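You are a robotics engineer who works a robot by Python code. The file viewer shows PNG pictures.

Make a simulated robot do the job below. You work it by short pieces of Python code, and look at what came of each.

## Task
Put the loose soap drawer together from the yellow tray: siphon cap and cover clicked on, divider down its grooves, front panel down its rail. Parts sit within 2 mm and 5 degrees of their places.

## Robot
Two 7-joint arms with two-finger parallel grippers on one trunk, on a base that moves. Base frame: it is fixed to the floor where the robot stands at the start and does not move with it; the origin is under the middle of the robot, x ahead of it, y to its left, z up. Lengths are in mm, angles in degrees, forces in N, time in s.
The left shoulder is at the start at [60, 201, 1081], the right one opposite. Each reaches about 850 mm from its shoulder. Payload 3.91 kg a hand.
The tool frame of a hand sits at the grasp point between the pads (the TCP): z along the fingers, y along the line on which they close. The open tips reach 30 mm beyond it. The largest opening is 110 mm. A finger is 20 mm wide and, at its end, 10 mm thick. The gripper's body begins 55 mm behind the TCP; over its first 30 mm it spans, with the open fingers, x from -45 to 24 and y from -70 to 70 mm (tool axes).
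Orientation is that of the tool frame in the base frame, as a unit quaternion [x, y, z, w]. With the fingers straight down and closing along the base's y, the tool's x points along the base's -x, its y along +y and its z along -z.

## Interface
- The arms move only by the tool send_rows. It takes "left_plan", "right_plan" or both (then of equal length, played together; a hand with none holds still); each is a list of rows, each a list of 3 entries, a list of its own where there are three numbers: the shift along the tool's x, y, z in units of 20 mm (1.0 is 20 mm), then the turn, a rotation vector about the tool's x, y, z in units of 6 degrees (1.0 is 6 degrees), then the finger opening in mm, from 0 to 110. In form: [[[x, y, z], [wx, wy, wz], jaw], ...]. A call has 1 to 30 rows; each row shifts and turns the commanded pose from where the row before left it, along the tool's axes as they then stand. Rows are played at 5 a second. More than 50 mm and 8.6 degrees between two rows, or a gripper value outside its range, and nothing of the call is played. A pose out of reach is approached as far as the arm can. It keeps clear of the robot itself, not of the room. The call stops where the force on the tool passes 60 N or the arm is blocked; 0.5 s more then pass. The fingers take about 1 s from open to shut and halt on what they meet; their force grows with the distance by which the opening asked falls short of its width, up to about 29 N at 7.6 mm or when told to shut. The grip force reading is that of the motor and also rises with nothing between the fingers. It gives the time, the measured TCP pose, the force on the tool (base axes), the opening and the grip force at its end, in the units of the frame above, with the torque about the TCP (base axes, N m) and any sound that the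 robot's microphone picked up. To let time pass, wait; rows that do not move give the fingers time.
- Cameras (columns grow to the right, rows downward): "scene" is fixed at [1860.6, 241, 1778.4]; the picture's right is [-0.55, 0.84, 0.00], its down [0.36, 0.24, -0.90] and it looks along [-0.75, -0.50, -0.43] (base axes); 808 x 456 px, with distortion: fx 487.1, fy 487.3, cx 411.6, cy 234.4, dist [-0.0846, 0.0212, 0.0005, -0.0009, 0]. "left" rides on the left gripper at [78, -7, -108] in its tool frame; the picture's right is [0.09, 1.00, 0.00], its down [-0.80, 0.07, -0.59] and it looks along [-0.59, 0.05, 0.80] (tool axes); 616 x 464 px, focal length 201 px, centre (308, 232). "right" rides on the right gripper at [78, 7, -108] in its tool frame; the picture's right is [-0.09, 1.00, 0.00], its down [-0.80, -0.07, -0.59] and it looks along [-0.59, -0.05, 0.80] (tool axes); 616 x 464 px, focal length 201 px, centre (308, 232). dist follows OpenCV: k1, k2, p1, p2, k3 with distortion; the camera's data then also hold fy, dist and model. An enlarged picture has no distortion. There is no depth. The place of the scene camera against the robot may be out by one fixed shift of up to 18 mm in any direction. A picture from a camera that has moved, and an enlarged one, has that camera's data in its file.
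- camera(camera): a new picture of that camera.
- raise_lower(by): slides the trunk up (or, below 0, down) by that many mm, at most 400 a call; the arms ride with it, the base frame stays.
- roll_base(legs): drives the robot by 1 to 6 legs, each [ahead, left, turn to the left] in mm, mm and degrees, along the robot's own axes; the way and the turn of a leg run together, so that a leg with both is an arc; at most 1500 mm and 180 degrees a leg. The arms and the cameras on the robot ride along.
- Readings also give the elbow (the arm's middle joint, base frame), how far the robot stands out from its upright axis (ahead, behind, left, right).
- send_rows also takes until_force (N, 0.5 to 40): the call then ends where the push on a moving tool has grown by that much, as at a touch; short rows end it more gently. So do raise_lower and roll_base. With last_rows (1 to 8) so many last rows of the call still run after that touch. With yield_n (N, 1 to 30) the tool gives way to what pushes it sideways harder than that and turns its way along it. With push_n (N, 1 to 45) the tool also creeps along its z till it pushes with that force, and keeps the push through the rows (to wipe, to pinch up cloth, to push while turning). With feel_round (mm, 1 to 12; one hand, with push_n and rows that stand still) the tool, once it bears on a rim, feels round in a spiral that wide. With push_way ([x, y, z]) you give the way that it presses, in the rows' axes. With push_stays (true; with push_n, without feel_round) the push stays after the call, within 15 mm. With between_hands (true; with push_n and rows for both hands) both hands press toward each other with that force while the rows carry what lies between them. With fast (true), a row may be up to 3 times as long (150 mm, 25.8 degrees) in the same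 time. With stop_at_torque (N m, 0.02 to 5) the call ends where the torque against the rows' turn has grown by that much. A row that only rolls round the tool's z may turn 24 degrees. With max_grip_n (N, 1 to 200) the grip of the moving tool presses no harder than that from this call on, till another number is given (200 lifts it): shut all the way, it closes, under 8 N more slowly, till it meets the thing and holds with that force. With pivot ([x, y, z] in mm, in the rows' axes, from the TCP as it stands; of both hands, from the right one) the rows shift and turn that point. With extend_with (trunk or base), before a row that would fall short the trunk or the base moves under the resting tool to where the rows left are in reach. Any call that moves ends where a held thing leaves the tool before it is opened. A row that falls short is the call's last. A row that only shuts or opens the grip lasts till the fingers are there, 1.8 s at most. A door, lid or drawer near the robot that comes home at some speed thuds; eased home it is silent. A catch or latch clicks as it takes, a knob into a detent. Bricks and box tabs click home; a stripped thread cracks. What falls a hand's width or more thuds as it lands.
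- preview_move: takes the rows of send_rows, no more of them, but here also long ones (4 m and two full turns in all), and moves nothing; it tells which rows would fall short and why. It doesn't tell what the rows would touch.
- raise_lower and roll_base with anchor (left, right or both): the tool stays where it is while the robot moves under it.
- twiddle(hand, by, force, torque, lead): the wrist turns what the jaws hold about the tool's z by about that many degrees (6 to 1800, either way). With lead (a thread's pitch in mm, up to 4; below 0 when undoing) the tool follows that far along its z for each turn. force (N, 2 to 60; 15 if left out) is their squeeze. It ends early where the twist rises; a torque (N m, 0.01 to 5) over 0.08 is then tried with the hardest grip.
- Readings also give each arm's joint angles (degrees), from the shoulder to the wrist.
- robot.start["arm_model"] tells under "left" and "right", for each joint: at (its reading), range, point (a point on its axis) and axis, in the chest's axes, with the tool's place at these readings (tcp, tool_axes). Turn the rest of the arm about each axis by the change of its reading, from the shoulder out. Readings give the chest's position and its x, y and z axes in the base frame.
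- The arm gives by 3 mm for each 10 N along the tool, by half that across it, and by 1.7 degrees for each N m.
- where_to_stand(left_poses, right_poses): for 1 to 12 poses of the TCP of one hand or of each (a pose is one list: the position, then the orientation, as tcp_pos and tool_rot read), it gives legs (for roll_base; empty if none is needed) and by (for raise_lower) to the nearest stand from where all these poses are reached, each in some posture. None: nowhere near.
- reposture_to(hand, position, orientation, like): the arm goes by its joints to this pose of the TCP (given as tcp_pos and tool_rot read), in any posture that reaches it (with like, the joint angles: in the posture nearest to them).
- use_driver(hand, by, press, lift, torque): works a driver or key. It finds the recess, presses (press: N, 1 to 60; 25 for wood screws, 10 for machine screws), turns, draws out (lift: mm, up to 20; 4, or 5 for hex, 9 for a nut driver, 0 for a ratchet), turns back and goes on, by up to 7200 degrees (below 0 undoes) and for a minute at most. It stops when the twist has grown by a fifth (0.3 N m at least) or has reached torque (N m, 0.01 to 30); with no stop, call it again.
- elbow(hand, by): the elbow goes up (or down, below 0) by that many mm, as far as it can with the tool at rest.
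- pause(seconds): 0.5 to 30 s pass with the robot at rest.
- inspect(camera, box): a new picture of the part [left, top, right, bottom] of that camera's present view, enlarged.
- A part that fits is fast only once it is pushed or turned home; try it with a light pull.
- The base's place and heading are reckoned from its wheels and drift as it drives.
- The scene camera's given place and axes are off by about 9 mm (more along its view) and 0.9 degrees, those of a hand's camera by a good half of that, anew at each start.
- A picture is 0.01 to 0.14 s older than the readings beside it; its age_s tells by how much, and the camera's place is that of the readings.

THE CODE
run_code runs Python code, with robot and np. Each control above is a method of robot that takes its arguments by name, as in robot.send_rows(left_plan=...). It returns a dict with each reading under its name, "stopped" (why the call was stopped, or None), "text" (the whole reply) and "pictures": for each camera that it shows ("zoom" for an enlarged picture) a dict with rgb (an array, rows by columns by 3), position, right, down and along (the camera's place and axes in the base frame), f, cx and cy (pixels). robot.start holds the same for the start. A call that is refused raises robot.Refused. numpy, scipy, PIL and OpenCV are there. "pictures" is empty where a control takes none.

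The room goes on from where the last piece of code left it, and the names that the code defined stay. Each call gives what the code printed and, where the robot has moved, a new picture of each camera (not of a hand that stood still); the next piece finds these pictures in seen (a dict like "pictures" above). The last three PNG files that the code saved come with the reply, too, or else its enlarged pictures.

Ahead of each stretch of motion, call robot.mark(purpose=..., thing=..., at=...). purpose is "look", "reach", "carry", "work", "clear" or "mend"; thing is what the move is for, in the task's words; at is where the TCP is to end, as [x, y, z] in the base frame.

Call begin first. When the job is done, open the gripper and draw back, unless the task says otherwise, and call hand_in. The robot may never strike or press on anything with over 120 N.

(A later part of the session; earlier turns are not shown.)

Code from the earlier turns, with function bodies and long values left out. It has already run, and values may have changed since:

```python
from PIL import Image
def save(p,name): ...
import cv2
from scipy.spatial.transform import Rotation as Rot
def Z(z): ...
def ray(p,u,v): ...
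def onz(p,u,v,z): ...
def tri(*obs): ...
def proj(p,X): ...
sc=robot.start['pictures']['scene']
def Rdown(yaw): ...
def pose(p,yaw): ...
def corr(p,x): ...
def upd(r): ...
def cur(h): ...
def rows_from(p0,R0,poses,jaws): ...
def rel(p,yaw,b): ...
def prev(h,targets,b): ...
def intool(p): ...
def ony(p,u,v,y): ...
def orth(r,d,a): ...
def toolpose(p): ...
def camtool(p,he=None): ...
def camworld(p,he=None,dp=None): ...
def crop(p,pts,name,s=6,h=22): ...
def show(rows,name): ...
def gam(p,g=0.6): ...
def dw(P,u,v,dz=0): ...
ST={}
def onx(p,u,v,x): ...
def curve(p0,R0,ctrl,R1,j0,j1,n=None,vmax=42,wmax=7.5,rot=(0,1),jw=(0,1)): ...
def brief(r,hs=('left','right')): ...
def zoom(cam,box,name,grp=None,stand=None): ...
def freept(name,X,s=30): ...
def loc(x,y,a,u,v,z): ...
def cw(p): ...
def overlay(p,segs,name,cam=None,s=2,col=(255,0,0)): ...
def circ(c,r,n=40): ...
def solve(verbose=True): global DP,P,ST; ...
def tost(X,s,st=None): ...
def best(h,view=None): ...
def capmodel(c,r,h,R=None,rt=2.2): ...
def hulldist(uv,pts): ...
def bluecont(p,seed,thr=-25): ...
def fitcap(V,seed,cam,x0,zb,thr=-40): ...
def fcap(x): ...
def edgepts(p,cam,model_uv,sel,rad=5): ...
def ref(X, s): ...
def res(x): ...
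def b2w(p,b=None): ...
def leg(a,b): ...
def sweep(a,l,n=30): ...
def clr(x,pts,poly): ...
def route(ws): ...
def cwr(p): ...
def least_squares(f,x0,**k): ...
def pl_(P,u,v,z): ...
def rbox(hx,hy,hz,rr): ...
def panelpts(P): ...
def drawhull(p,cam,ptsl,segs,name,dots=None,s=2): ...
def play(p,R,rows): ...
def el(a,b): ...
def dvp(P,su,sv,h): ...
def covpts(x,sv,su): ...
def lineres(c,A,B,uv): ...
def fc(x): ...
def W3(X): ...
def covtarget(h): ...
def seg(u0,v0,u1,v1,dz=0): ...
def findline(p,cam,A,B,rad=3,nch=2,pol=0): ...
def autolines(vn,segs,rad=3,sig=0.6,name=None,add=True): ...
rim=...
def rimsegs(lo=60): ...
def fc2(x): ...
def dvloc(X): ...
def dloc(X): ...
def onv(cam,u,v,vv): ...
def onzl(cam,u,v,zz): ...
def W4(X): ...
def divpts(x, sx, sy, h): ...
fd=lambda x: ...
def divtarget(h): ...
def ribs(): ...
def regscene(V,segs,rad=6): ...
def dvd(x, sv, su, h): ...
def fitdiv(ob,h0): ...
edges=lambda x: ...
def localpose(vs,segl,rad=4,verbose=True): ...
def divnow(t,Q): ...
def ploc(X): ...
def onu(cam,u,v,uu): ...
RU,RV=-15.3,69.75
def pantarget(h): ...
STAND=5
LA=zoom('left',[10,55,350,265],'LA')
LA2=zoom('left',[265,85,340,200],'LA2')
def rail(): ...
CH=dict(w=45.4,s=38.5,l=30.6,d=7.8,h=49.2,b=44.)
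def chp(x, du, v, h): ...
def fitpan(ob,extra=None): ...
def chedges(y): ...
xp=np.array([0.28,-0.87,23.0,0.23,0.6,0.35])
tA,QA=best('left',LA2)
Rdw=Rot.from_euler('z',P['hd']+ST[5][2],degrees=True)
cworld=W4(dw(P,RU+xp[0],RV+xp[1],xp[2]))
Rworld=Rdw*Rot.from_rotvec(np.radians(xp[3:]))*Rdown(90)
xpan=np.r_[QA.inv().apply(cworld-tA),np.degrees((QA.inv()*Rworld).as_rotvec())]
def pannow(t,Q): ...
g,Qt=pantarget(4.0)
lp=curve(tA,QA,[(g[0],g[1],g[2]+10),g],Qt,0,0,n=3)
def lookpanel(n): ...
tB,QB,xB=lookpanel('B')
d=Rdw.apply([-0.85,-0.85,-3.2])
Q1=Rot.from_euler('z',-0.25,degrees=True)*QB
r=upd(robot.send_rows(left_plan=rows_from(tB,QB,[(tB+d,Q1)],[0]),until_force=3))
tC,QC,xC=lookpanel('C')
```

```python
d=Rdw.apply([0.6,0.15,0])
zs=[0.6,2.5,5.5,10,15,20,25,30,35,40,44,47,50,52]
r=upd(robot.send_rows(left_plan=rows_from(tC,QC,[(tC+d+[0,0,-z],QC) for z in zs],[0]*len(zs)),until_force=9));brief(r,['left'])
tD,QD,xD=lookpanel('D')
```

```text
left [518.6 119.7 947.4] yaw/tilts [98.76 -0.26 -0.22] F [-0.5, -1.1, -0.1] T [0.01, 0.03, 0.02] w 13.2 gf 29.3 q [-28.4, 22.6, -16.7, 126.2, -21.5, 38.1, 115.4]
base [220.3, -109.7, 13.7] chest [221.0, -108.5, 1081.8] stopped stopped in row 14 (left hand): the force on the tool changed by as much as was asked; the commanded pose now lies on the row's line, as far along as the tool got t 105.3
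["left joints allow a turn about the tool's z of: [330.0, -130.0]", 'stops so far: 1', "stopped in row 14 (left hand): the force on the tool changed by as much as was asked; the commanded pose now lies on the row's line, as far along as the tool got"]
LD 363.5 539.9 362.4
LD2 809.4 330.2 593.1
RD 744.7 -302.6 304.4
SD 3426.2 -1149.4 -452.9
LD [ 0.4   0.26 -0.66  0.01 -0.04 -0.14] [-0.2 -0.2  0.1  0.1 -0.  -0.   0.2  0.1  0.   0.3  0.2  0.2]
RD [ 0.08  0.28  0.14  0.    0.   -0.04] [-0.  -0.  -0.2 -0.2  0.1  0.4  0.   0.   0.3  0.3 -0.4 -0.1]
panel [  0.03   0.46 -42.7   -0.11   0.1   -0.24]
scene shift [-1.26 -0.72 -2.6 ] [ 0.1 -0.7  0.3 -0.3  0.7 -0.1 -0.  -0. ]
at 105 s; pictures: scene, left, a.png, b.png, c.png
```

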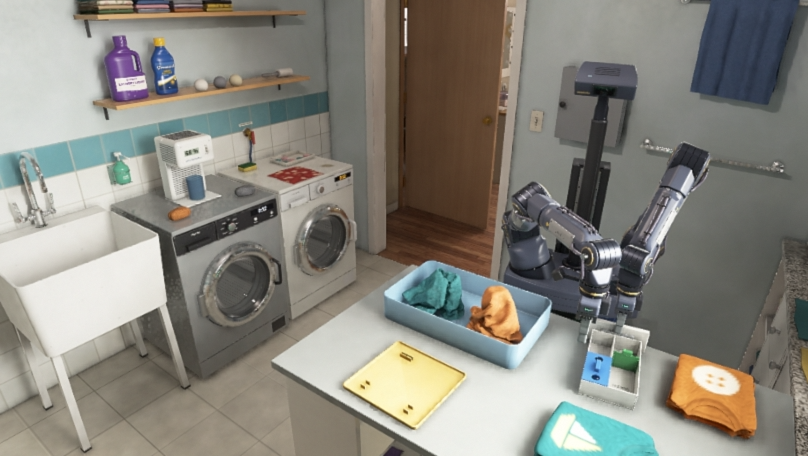

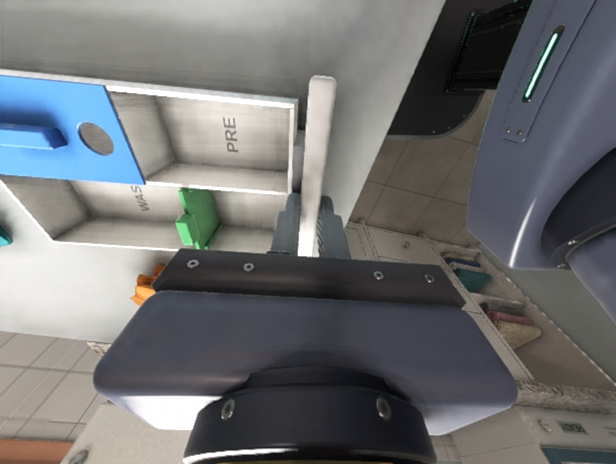

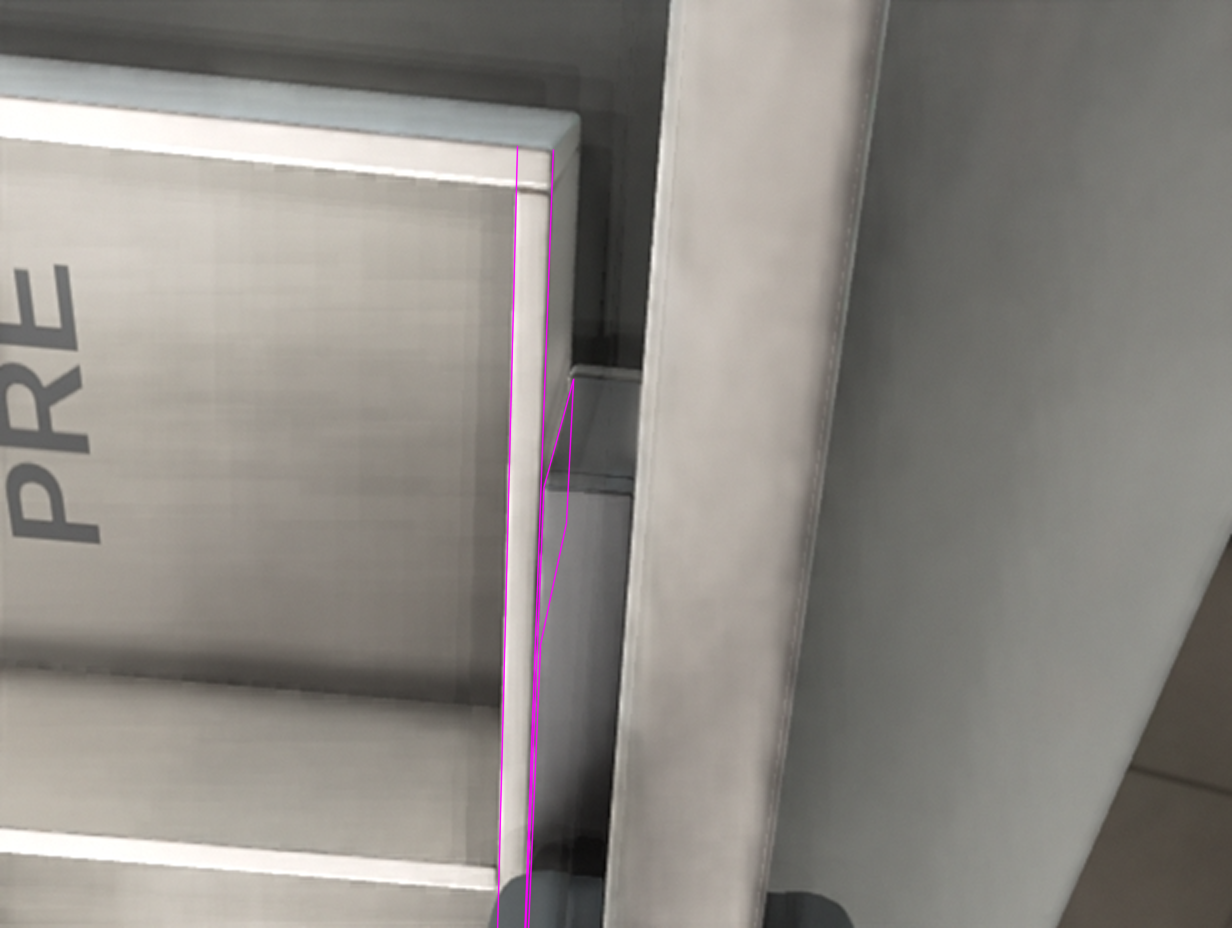

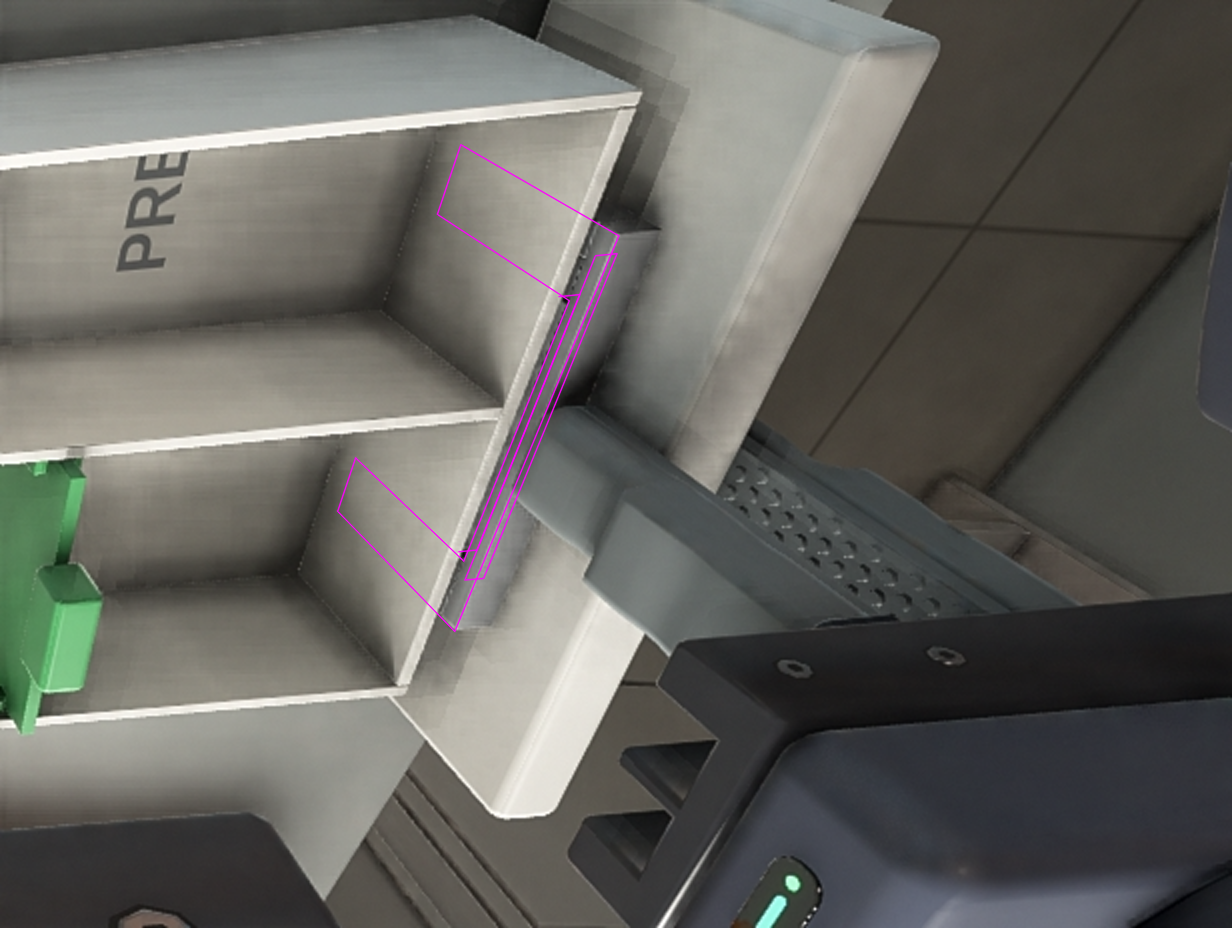

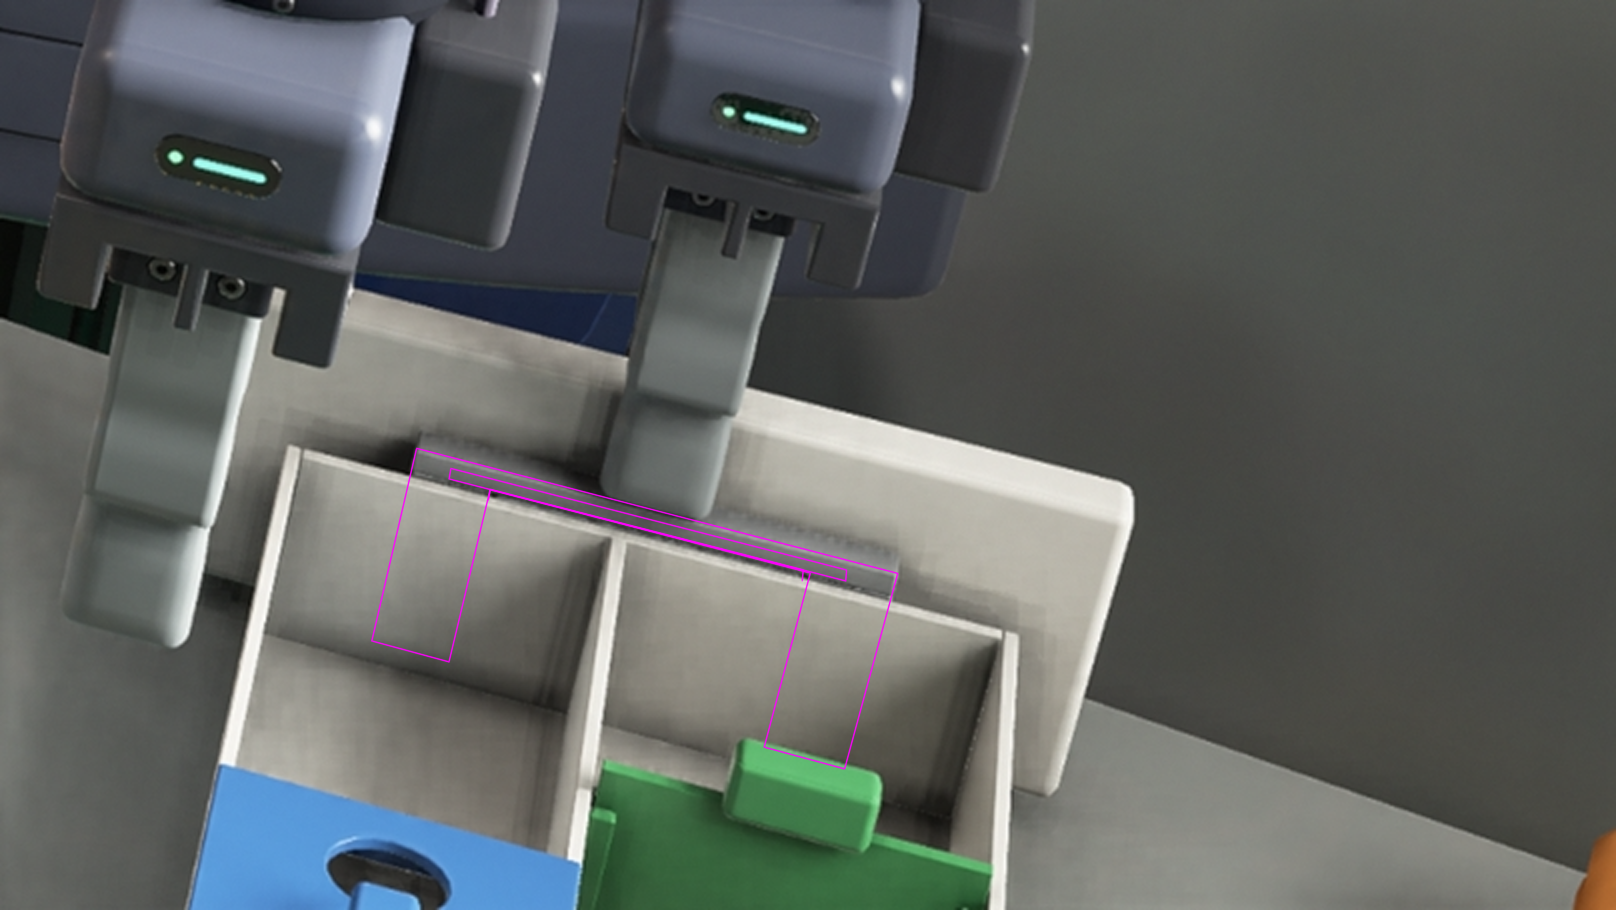

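```python
r=upd(robot.send_rows(left_plan=[[[0,0,2.5/20],[0,0,0],0]]*3,until_force=16));brief(r,['left'])
tE,QE,xE=lookpanel('E')
LE3=zoom('left',[285,115,325,150],'LE3');save(gam(LE3,0.6),'c.png')
```

```text
left [518.6 119.7 947.5] yaw/tilts [98.92 -0.73 -0.02] F [-0.3, 0.2, 0.0] T [-0.02, 0.03, 0.02] w 13.2 gf 29.2 q [-28.8, 22.5, -17.0, 126.4, -21.9, 37.7, 115.9]
base [220.3, -109.7, 13.7] chest [221.0, -108.4, 1081.7] stopped stopped in row 3 (left hand): the force on the tool changed by as much as was asked; the commanded pose now lies on the row's line, as far along as the tool got t 106.5
["left joints allow a turn about the tool's z of: [330.0, -130.0]", 'stops so far: 1', "stopped in row 3 (left hand): the force on the tool changed by as much as was asked; the commanded pose now lies on the row's line, as far along as the tool got"]
LE 363.5 539.9 362.4
LE2 809.4 330.2 593.1
RE 744.7 -302.6 304.4
SE 3426.2 -1149.4 -452.9
LE [ 0.29 -0.63 -0.3   0.01  0.01 -0.14] [-0.1 -0.2  0.4  0.1  0.  -0.   0.5  0.2 -1.3 -1.1  0.1  0.   0.2  0.1]
RE [-0.16  0.02  0.12  0.02  0.01  0.05] [ 0.   0.  -0.2 -0.2  0.2  0.2  0.2  0.2  0.1  0.1 -0.4 -0.3]
panel [  0.22   0.59 -42.56   0.1   -0.27  -0.16]
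scene shift [-1.63 -0.94 -2.69] [ 0.2 -0.8  0.4 -0.4  0.7 -0.1 -0.  -0. ]
LE3 2659.5 347.8 1551.1
at 107 s; pictures: scene, a.png, b.png, c.png
```

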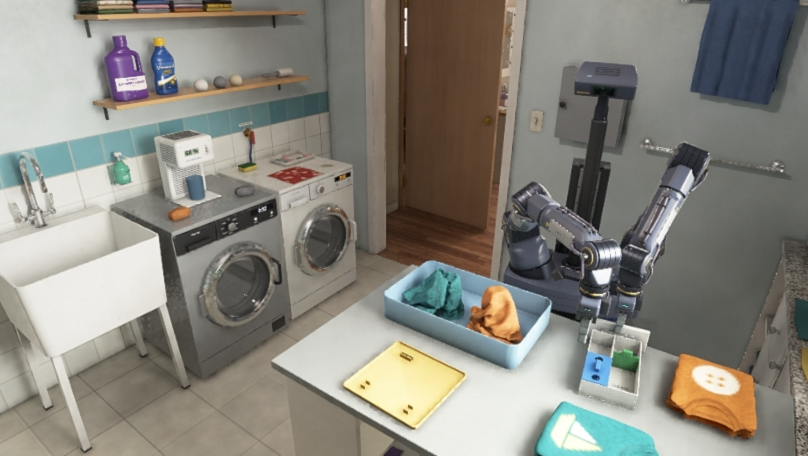

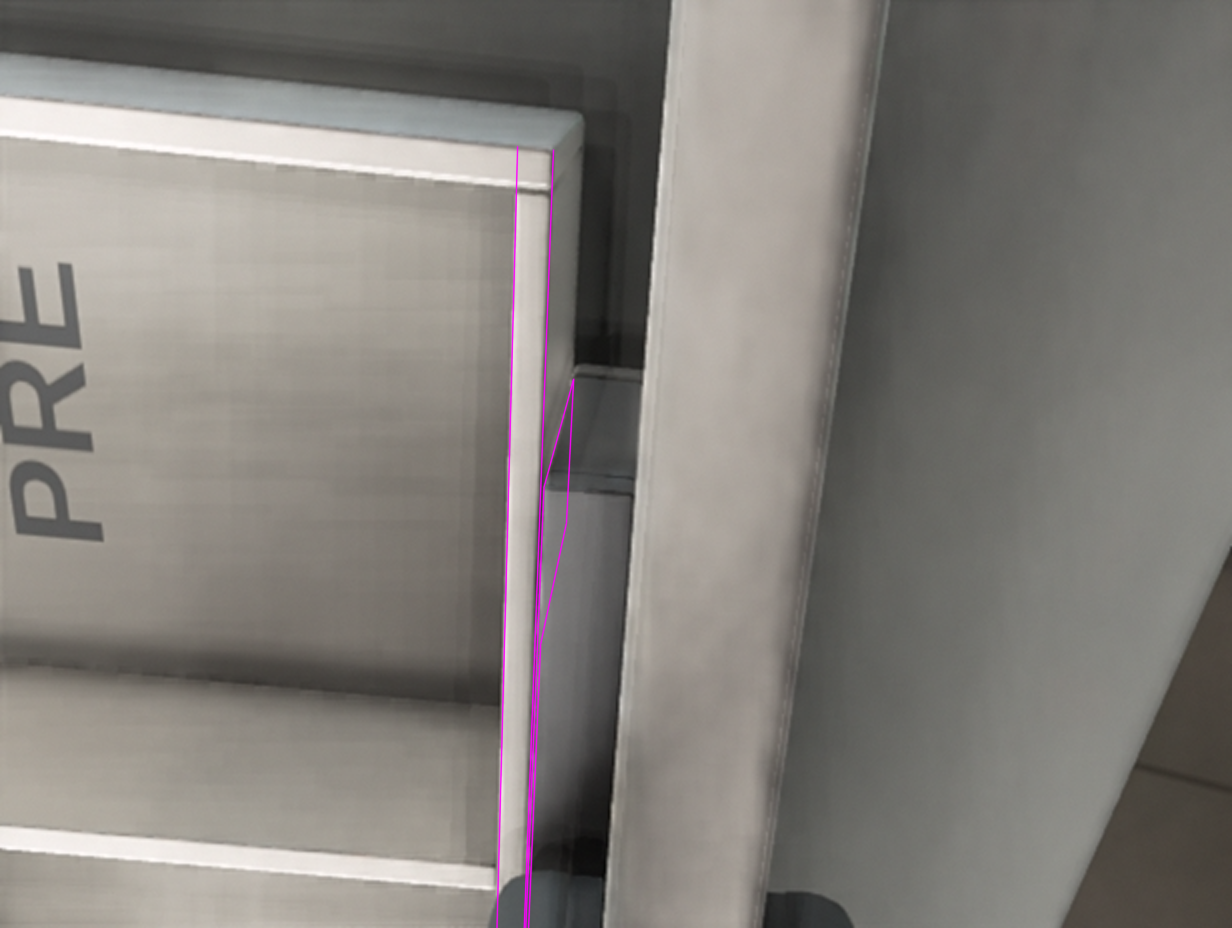

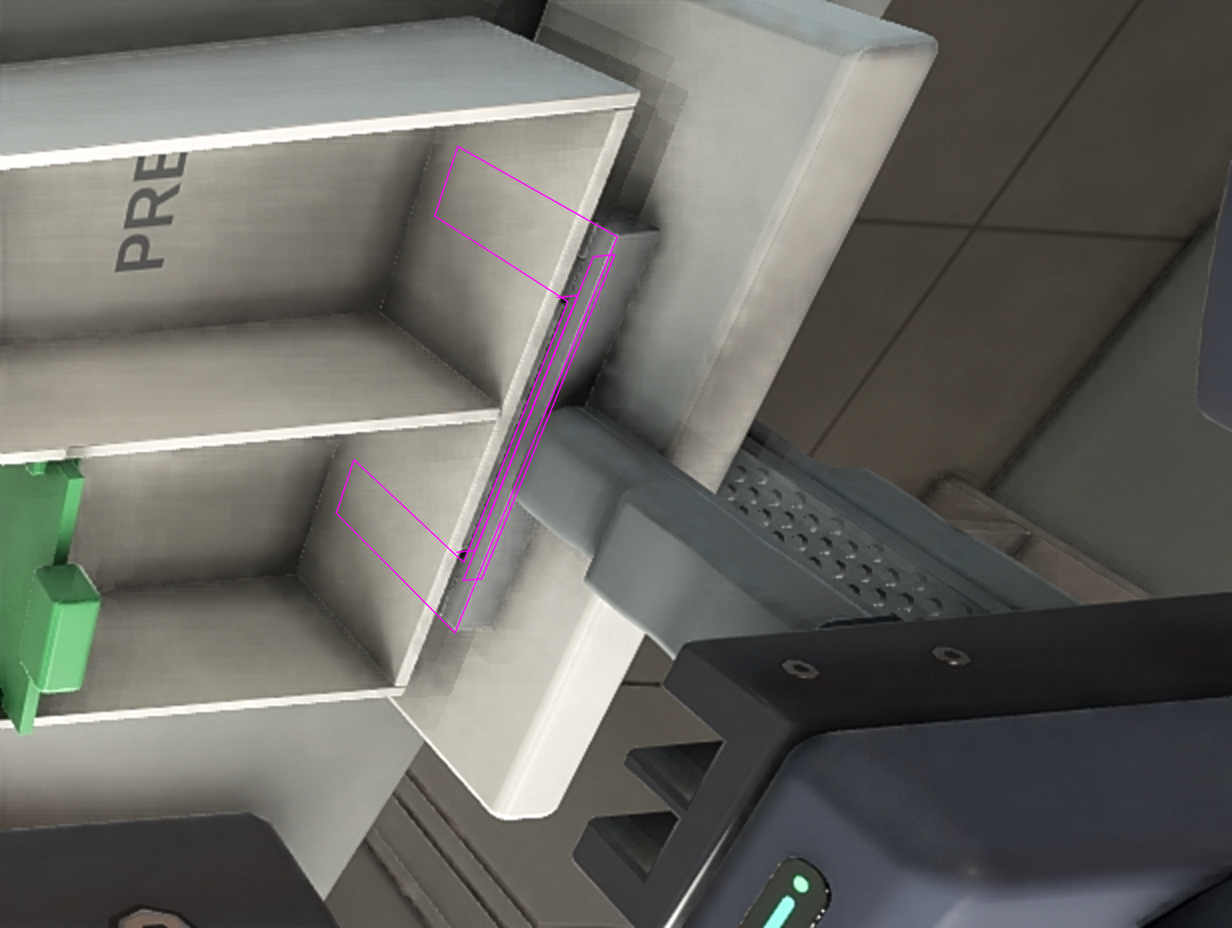

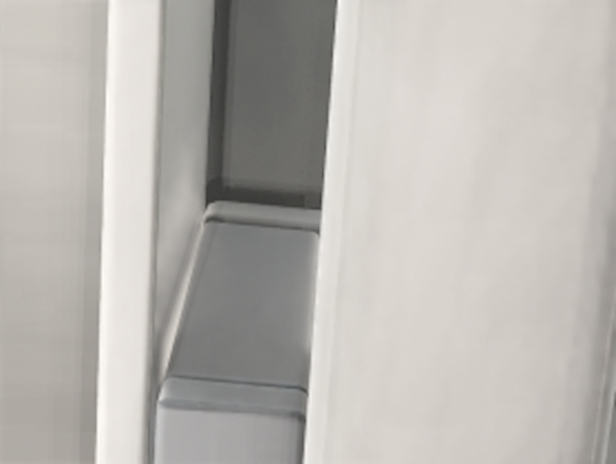

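```python
tl=b2w([330,250,1110]);tr=b2w([420,-130,1120]);print(tl,tr)
robot.mark(purpose='clear',thing='front panel',at=[float(x) for x in tl])
r=upd(robot.send_rows(left_plan=[[[0,0,0],[0,0,0],30]]));brief(r,['left'])
assert r['left_grip_width']>24
pl,Rl=best('left');p0,R0=best('right')
lp=curve(pl,Rl,[pl+[0,0,120],pl+[0,20,170],tl],Rdown(35),30,80,vmax=36,wmax=8,rot=(0.22,1),jw=(0.25,1))
rp=curve(p0,R0,[p0+[0,-60,70],tr],Rdown(35),24,80,n=len(lp))
a_,b_=play(pl,Rl,lp),play(p0,R0,rp);print(np.c_[a_,b_,np.linalg.norm(a_-b_,axis=1)].round())
pv=robot.preview_move(left_plan=lp,right_plan=rp)['text'];print(len(rp),pv);assert 'every row' in pv
r=upd(robot.send_rows(left_plan=lp,right_plan=rp));brief(r)
SF=zoom('scene',[565,310,665,415],'SF')
```

```text
[ 481.7   211.34 1110.  ] [ 659.14 -136.53 1120.  ]
left [518.6 119.8 946.9] yaw/tilts [98.92 -0.75 -0.19] F [0.0, -0.9, -0.3] T [0.02, 0.01, 0.01] w 30.1 gf 0.0 q [-28.7, 22.6, -17.0, 126.5, -21.8, 37.6, 115.8]
base [220.3, -109.7, 13.7] chest [221.1, -108.5, 1081.9] stopped None t 107.3
["left joints allow a turn about the tool's z of: [330.0, -130.0]", 'stops so far: 1']
[[ 519.  119.  950.  775.   67. 1062.  284.]
 [ 519.  119.  959.  774.   60. 1069.  284.]
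 [ 519.  120.  974.  772.   47. 1080.  284.]
 [ 519.  121.  995.  766.   28. 1093.  281.]
 [ 519.  123. 1016.  756.    7. 1103.  278.]
 [ 518.  126. 1037.  746.  -13. 1110.  276.]
 [ 517.  131. 1058.  733.  -33. 1115.  278.]
 [ 514.  139. 1078.  720.  -54. 1118.  285.]
 [ 509.  152. 1094.  707.  -74. 1120.  301.]
 [ 502.  169. 1105.  692.  -93. 1121.  324.]
 [ 494.  187. 1110.  678. -112. 1121.  351.]
 [ 487.  200. 1111.  668. -126. 1121.  373.]
 [ 483.  209. 1110.  661. -134. 1120.  386.]
 [ 482.  211. 1110.  659. -137. 1120.  391.]]
14 every row is in reach
left [ 483.7  211.6 1107.8] yaw/tilts [34.8   0.36  0.01] F [0.0, 0.0, 0.1] T [-0.01, 0.04, -0.03] w 79.4 gf 0.0 q [-23.8, -3.6, -15.7, 112.9, -21.6, 74.8, 35.8]
right [ 658.  -135.5 1119.9] yaw/tilts [34.69 -0.11  0.03] F [0.3, 0.3, 0.3] T [-0.03, -0.01, -0.02] w 79.9 gf 0.2 q [-15.8, 17.4, 8.7, 95.3, -21.6, 76.7, 9.8]
base [220.3, -109.7, 13.7] chest [220.4, -109.2, 1081.8] stopped None t 110.6
["left joints allow a turn about the tool's z of: [210.0, -130.0]", "right joints allow a turn about the tool's z of: [170.0, -190.0]", 'stops so far: 1']
SF 2010.5 -457.6 -315.2
at 111 s; pictures: scene, right, left, 234_zoom.png
```

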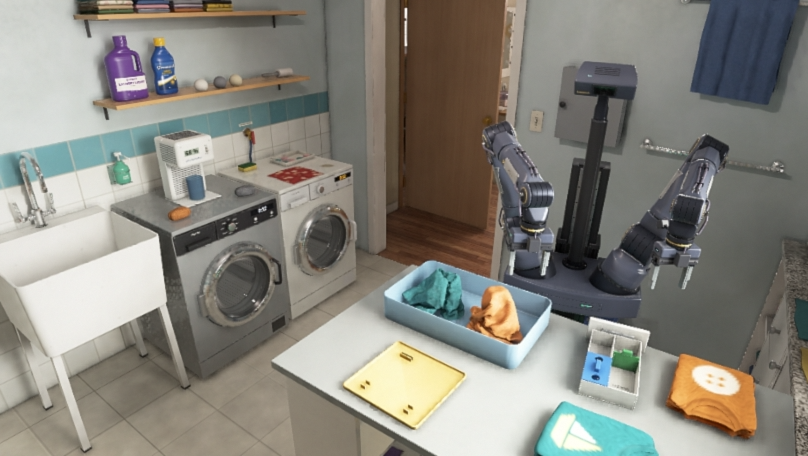

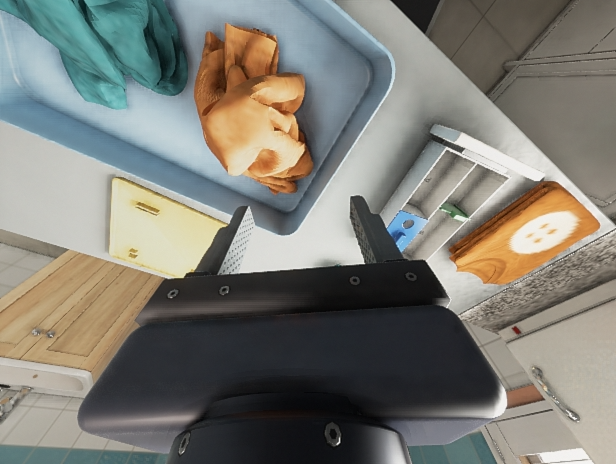

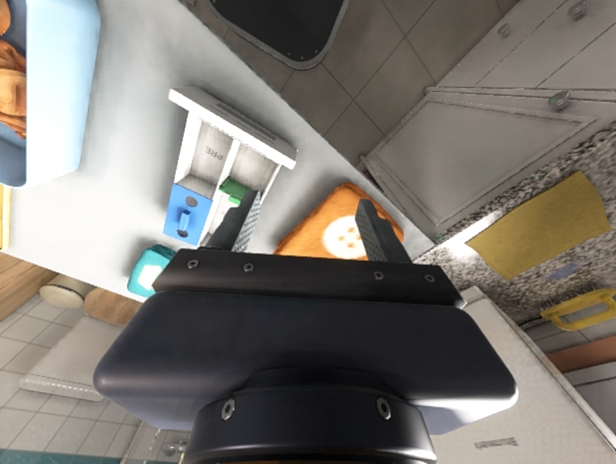

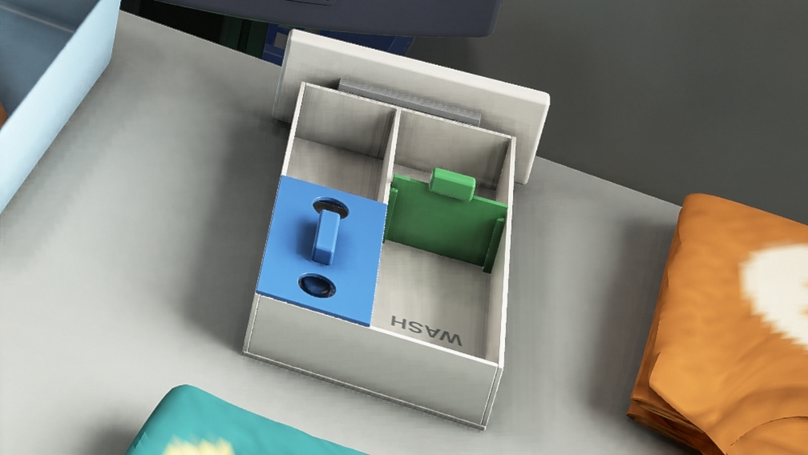

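```python
LF=zoom('left',[155,75,310,255],'LF')
LF2=zoom('left',[190,85,300,170],'LF2')
RF=zoom('right',[375,115,555,270],'RF')
im0=np.asarray(sc['rgb']).astype(int);im1=np.asarray(seen['scene']['rgb']).astype(int)
Image.fromarray(cv2.resize(np.vstack([im0[240:,260:],im1[240:,260:]]).astype(np.uint8),None,fx=2,fy=2,interpolation=cv2.INTER_CUBIC)).save('c.png')
save(LF2,'a.png');save(RF,'b.png')
```

```text
LF 517.1 502.6 404.7
LF2 1095.1 651.9 802.4
RF 600.5 -162.0 350.2
at 111 s; pictures: c.png, a.png, b.png
```

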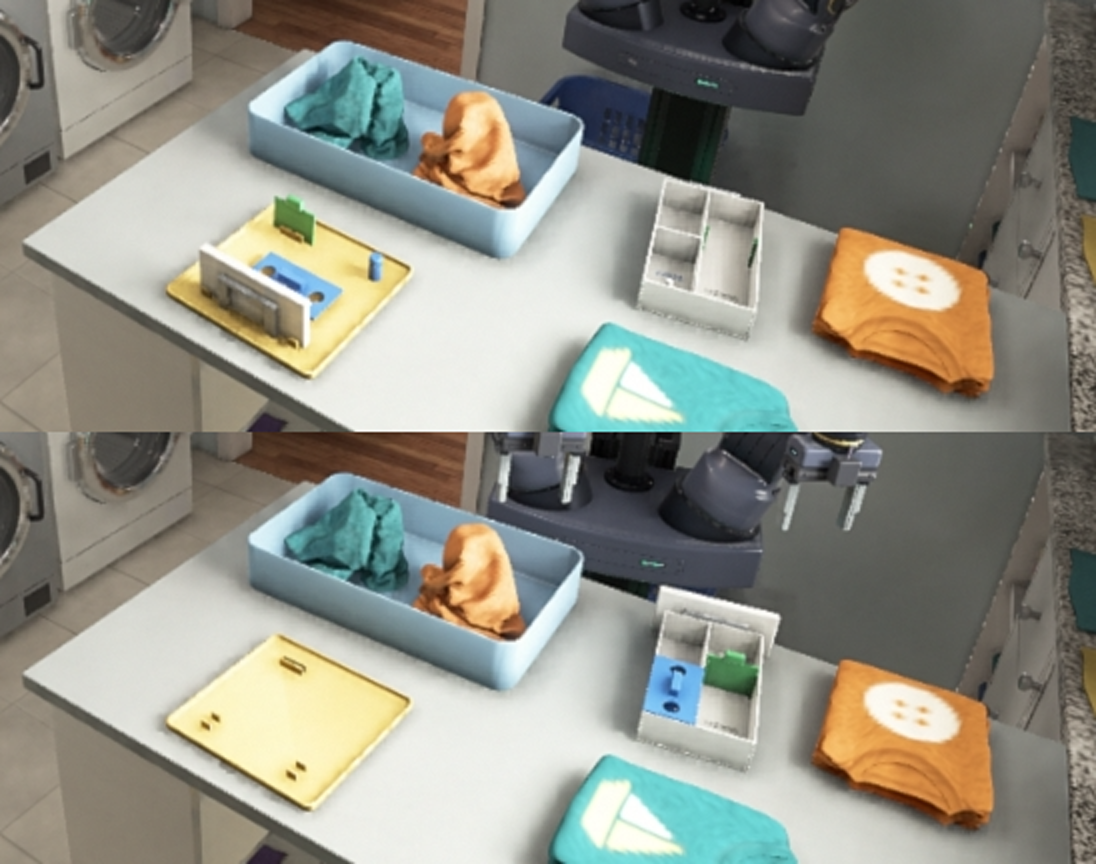

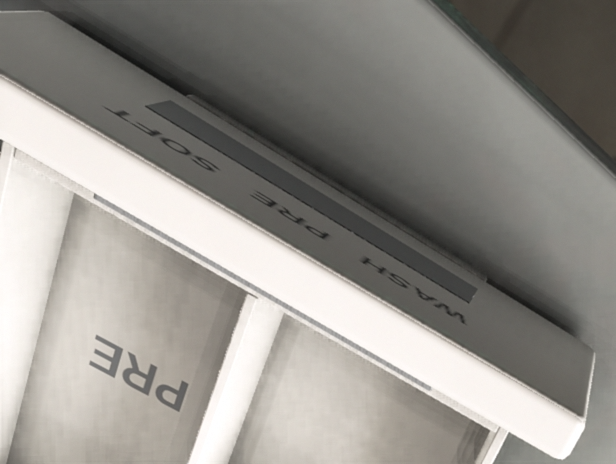

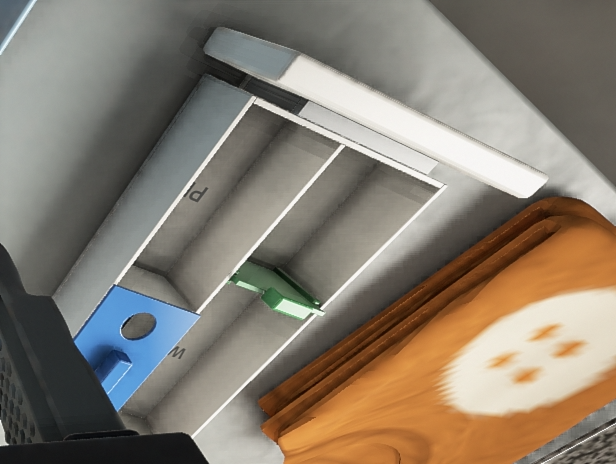

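Request:
hand_in()

```text
Handed in.
```

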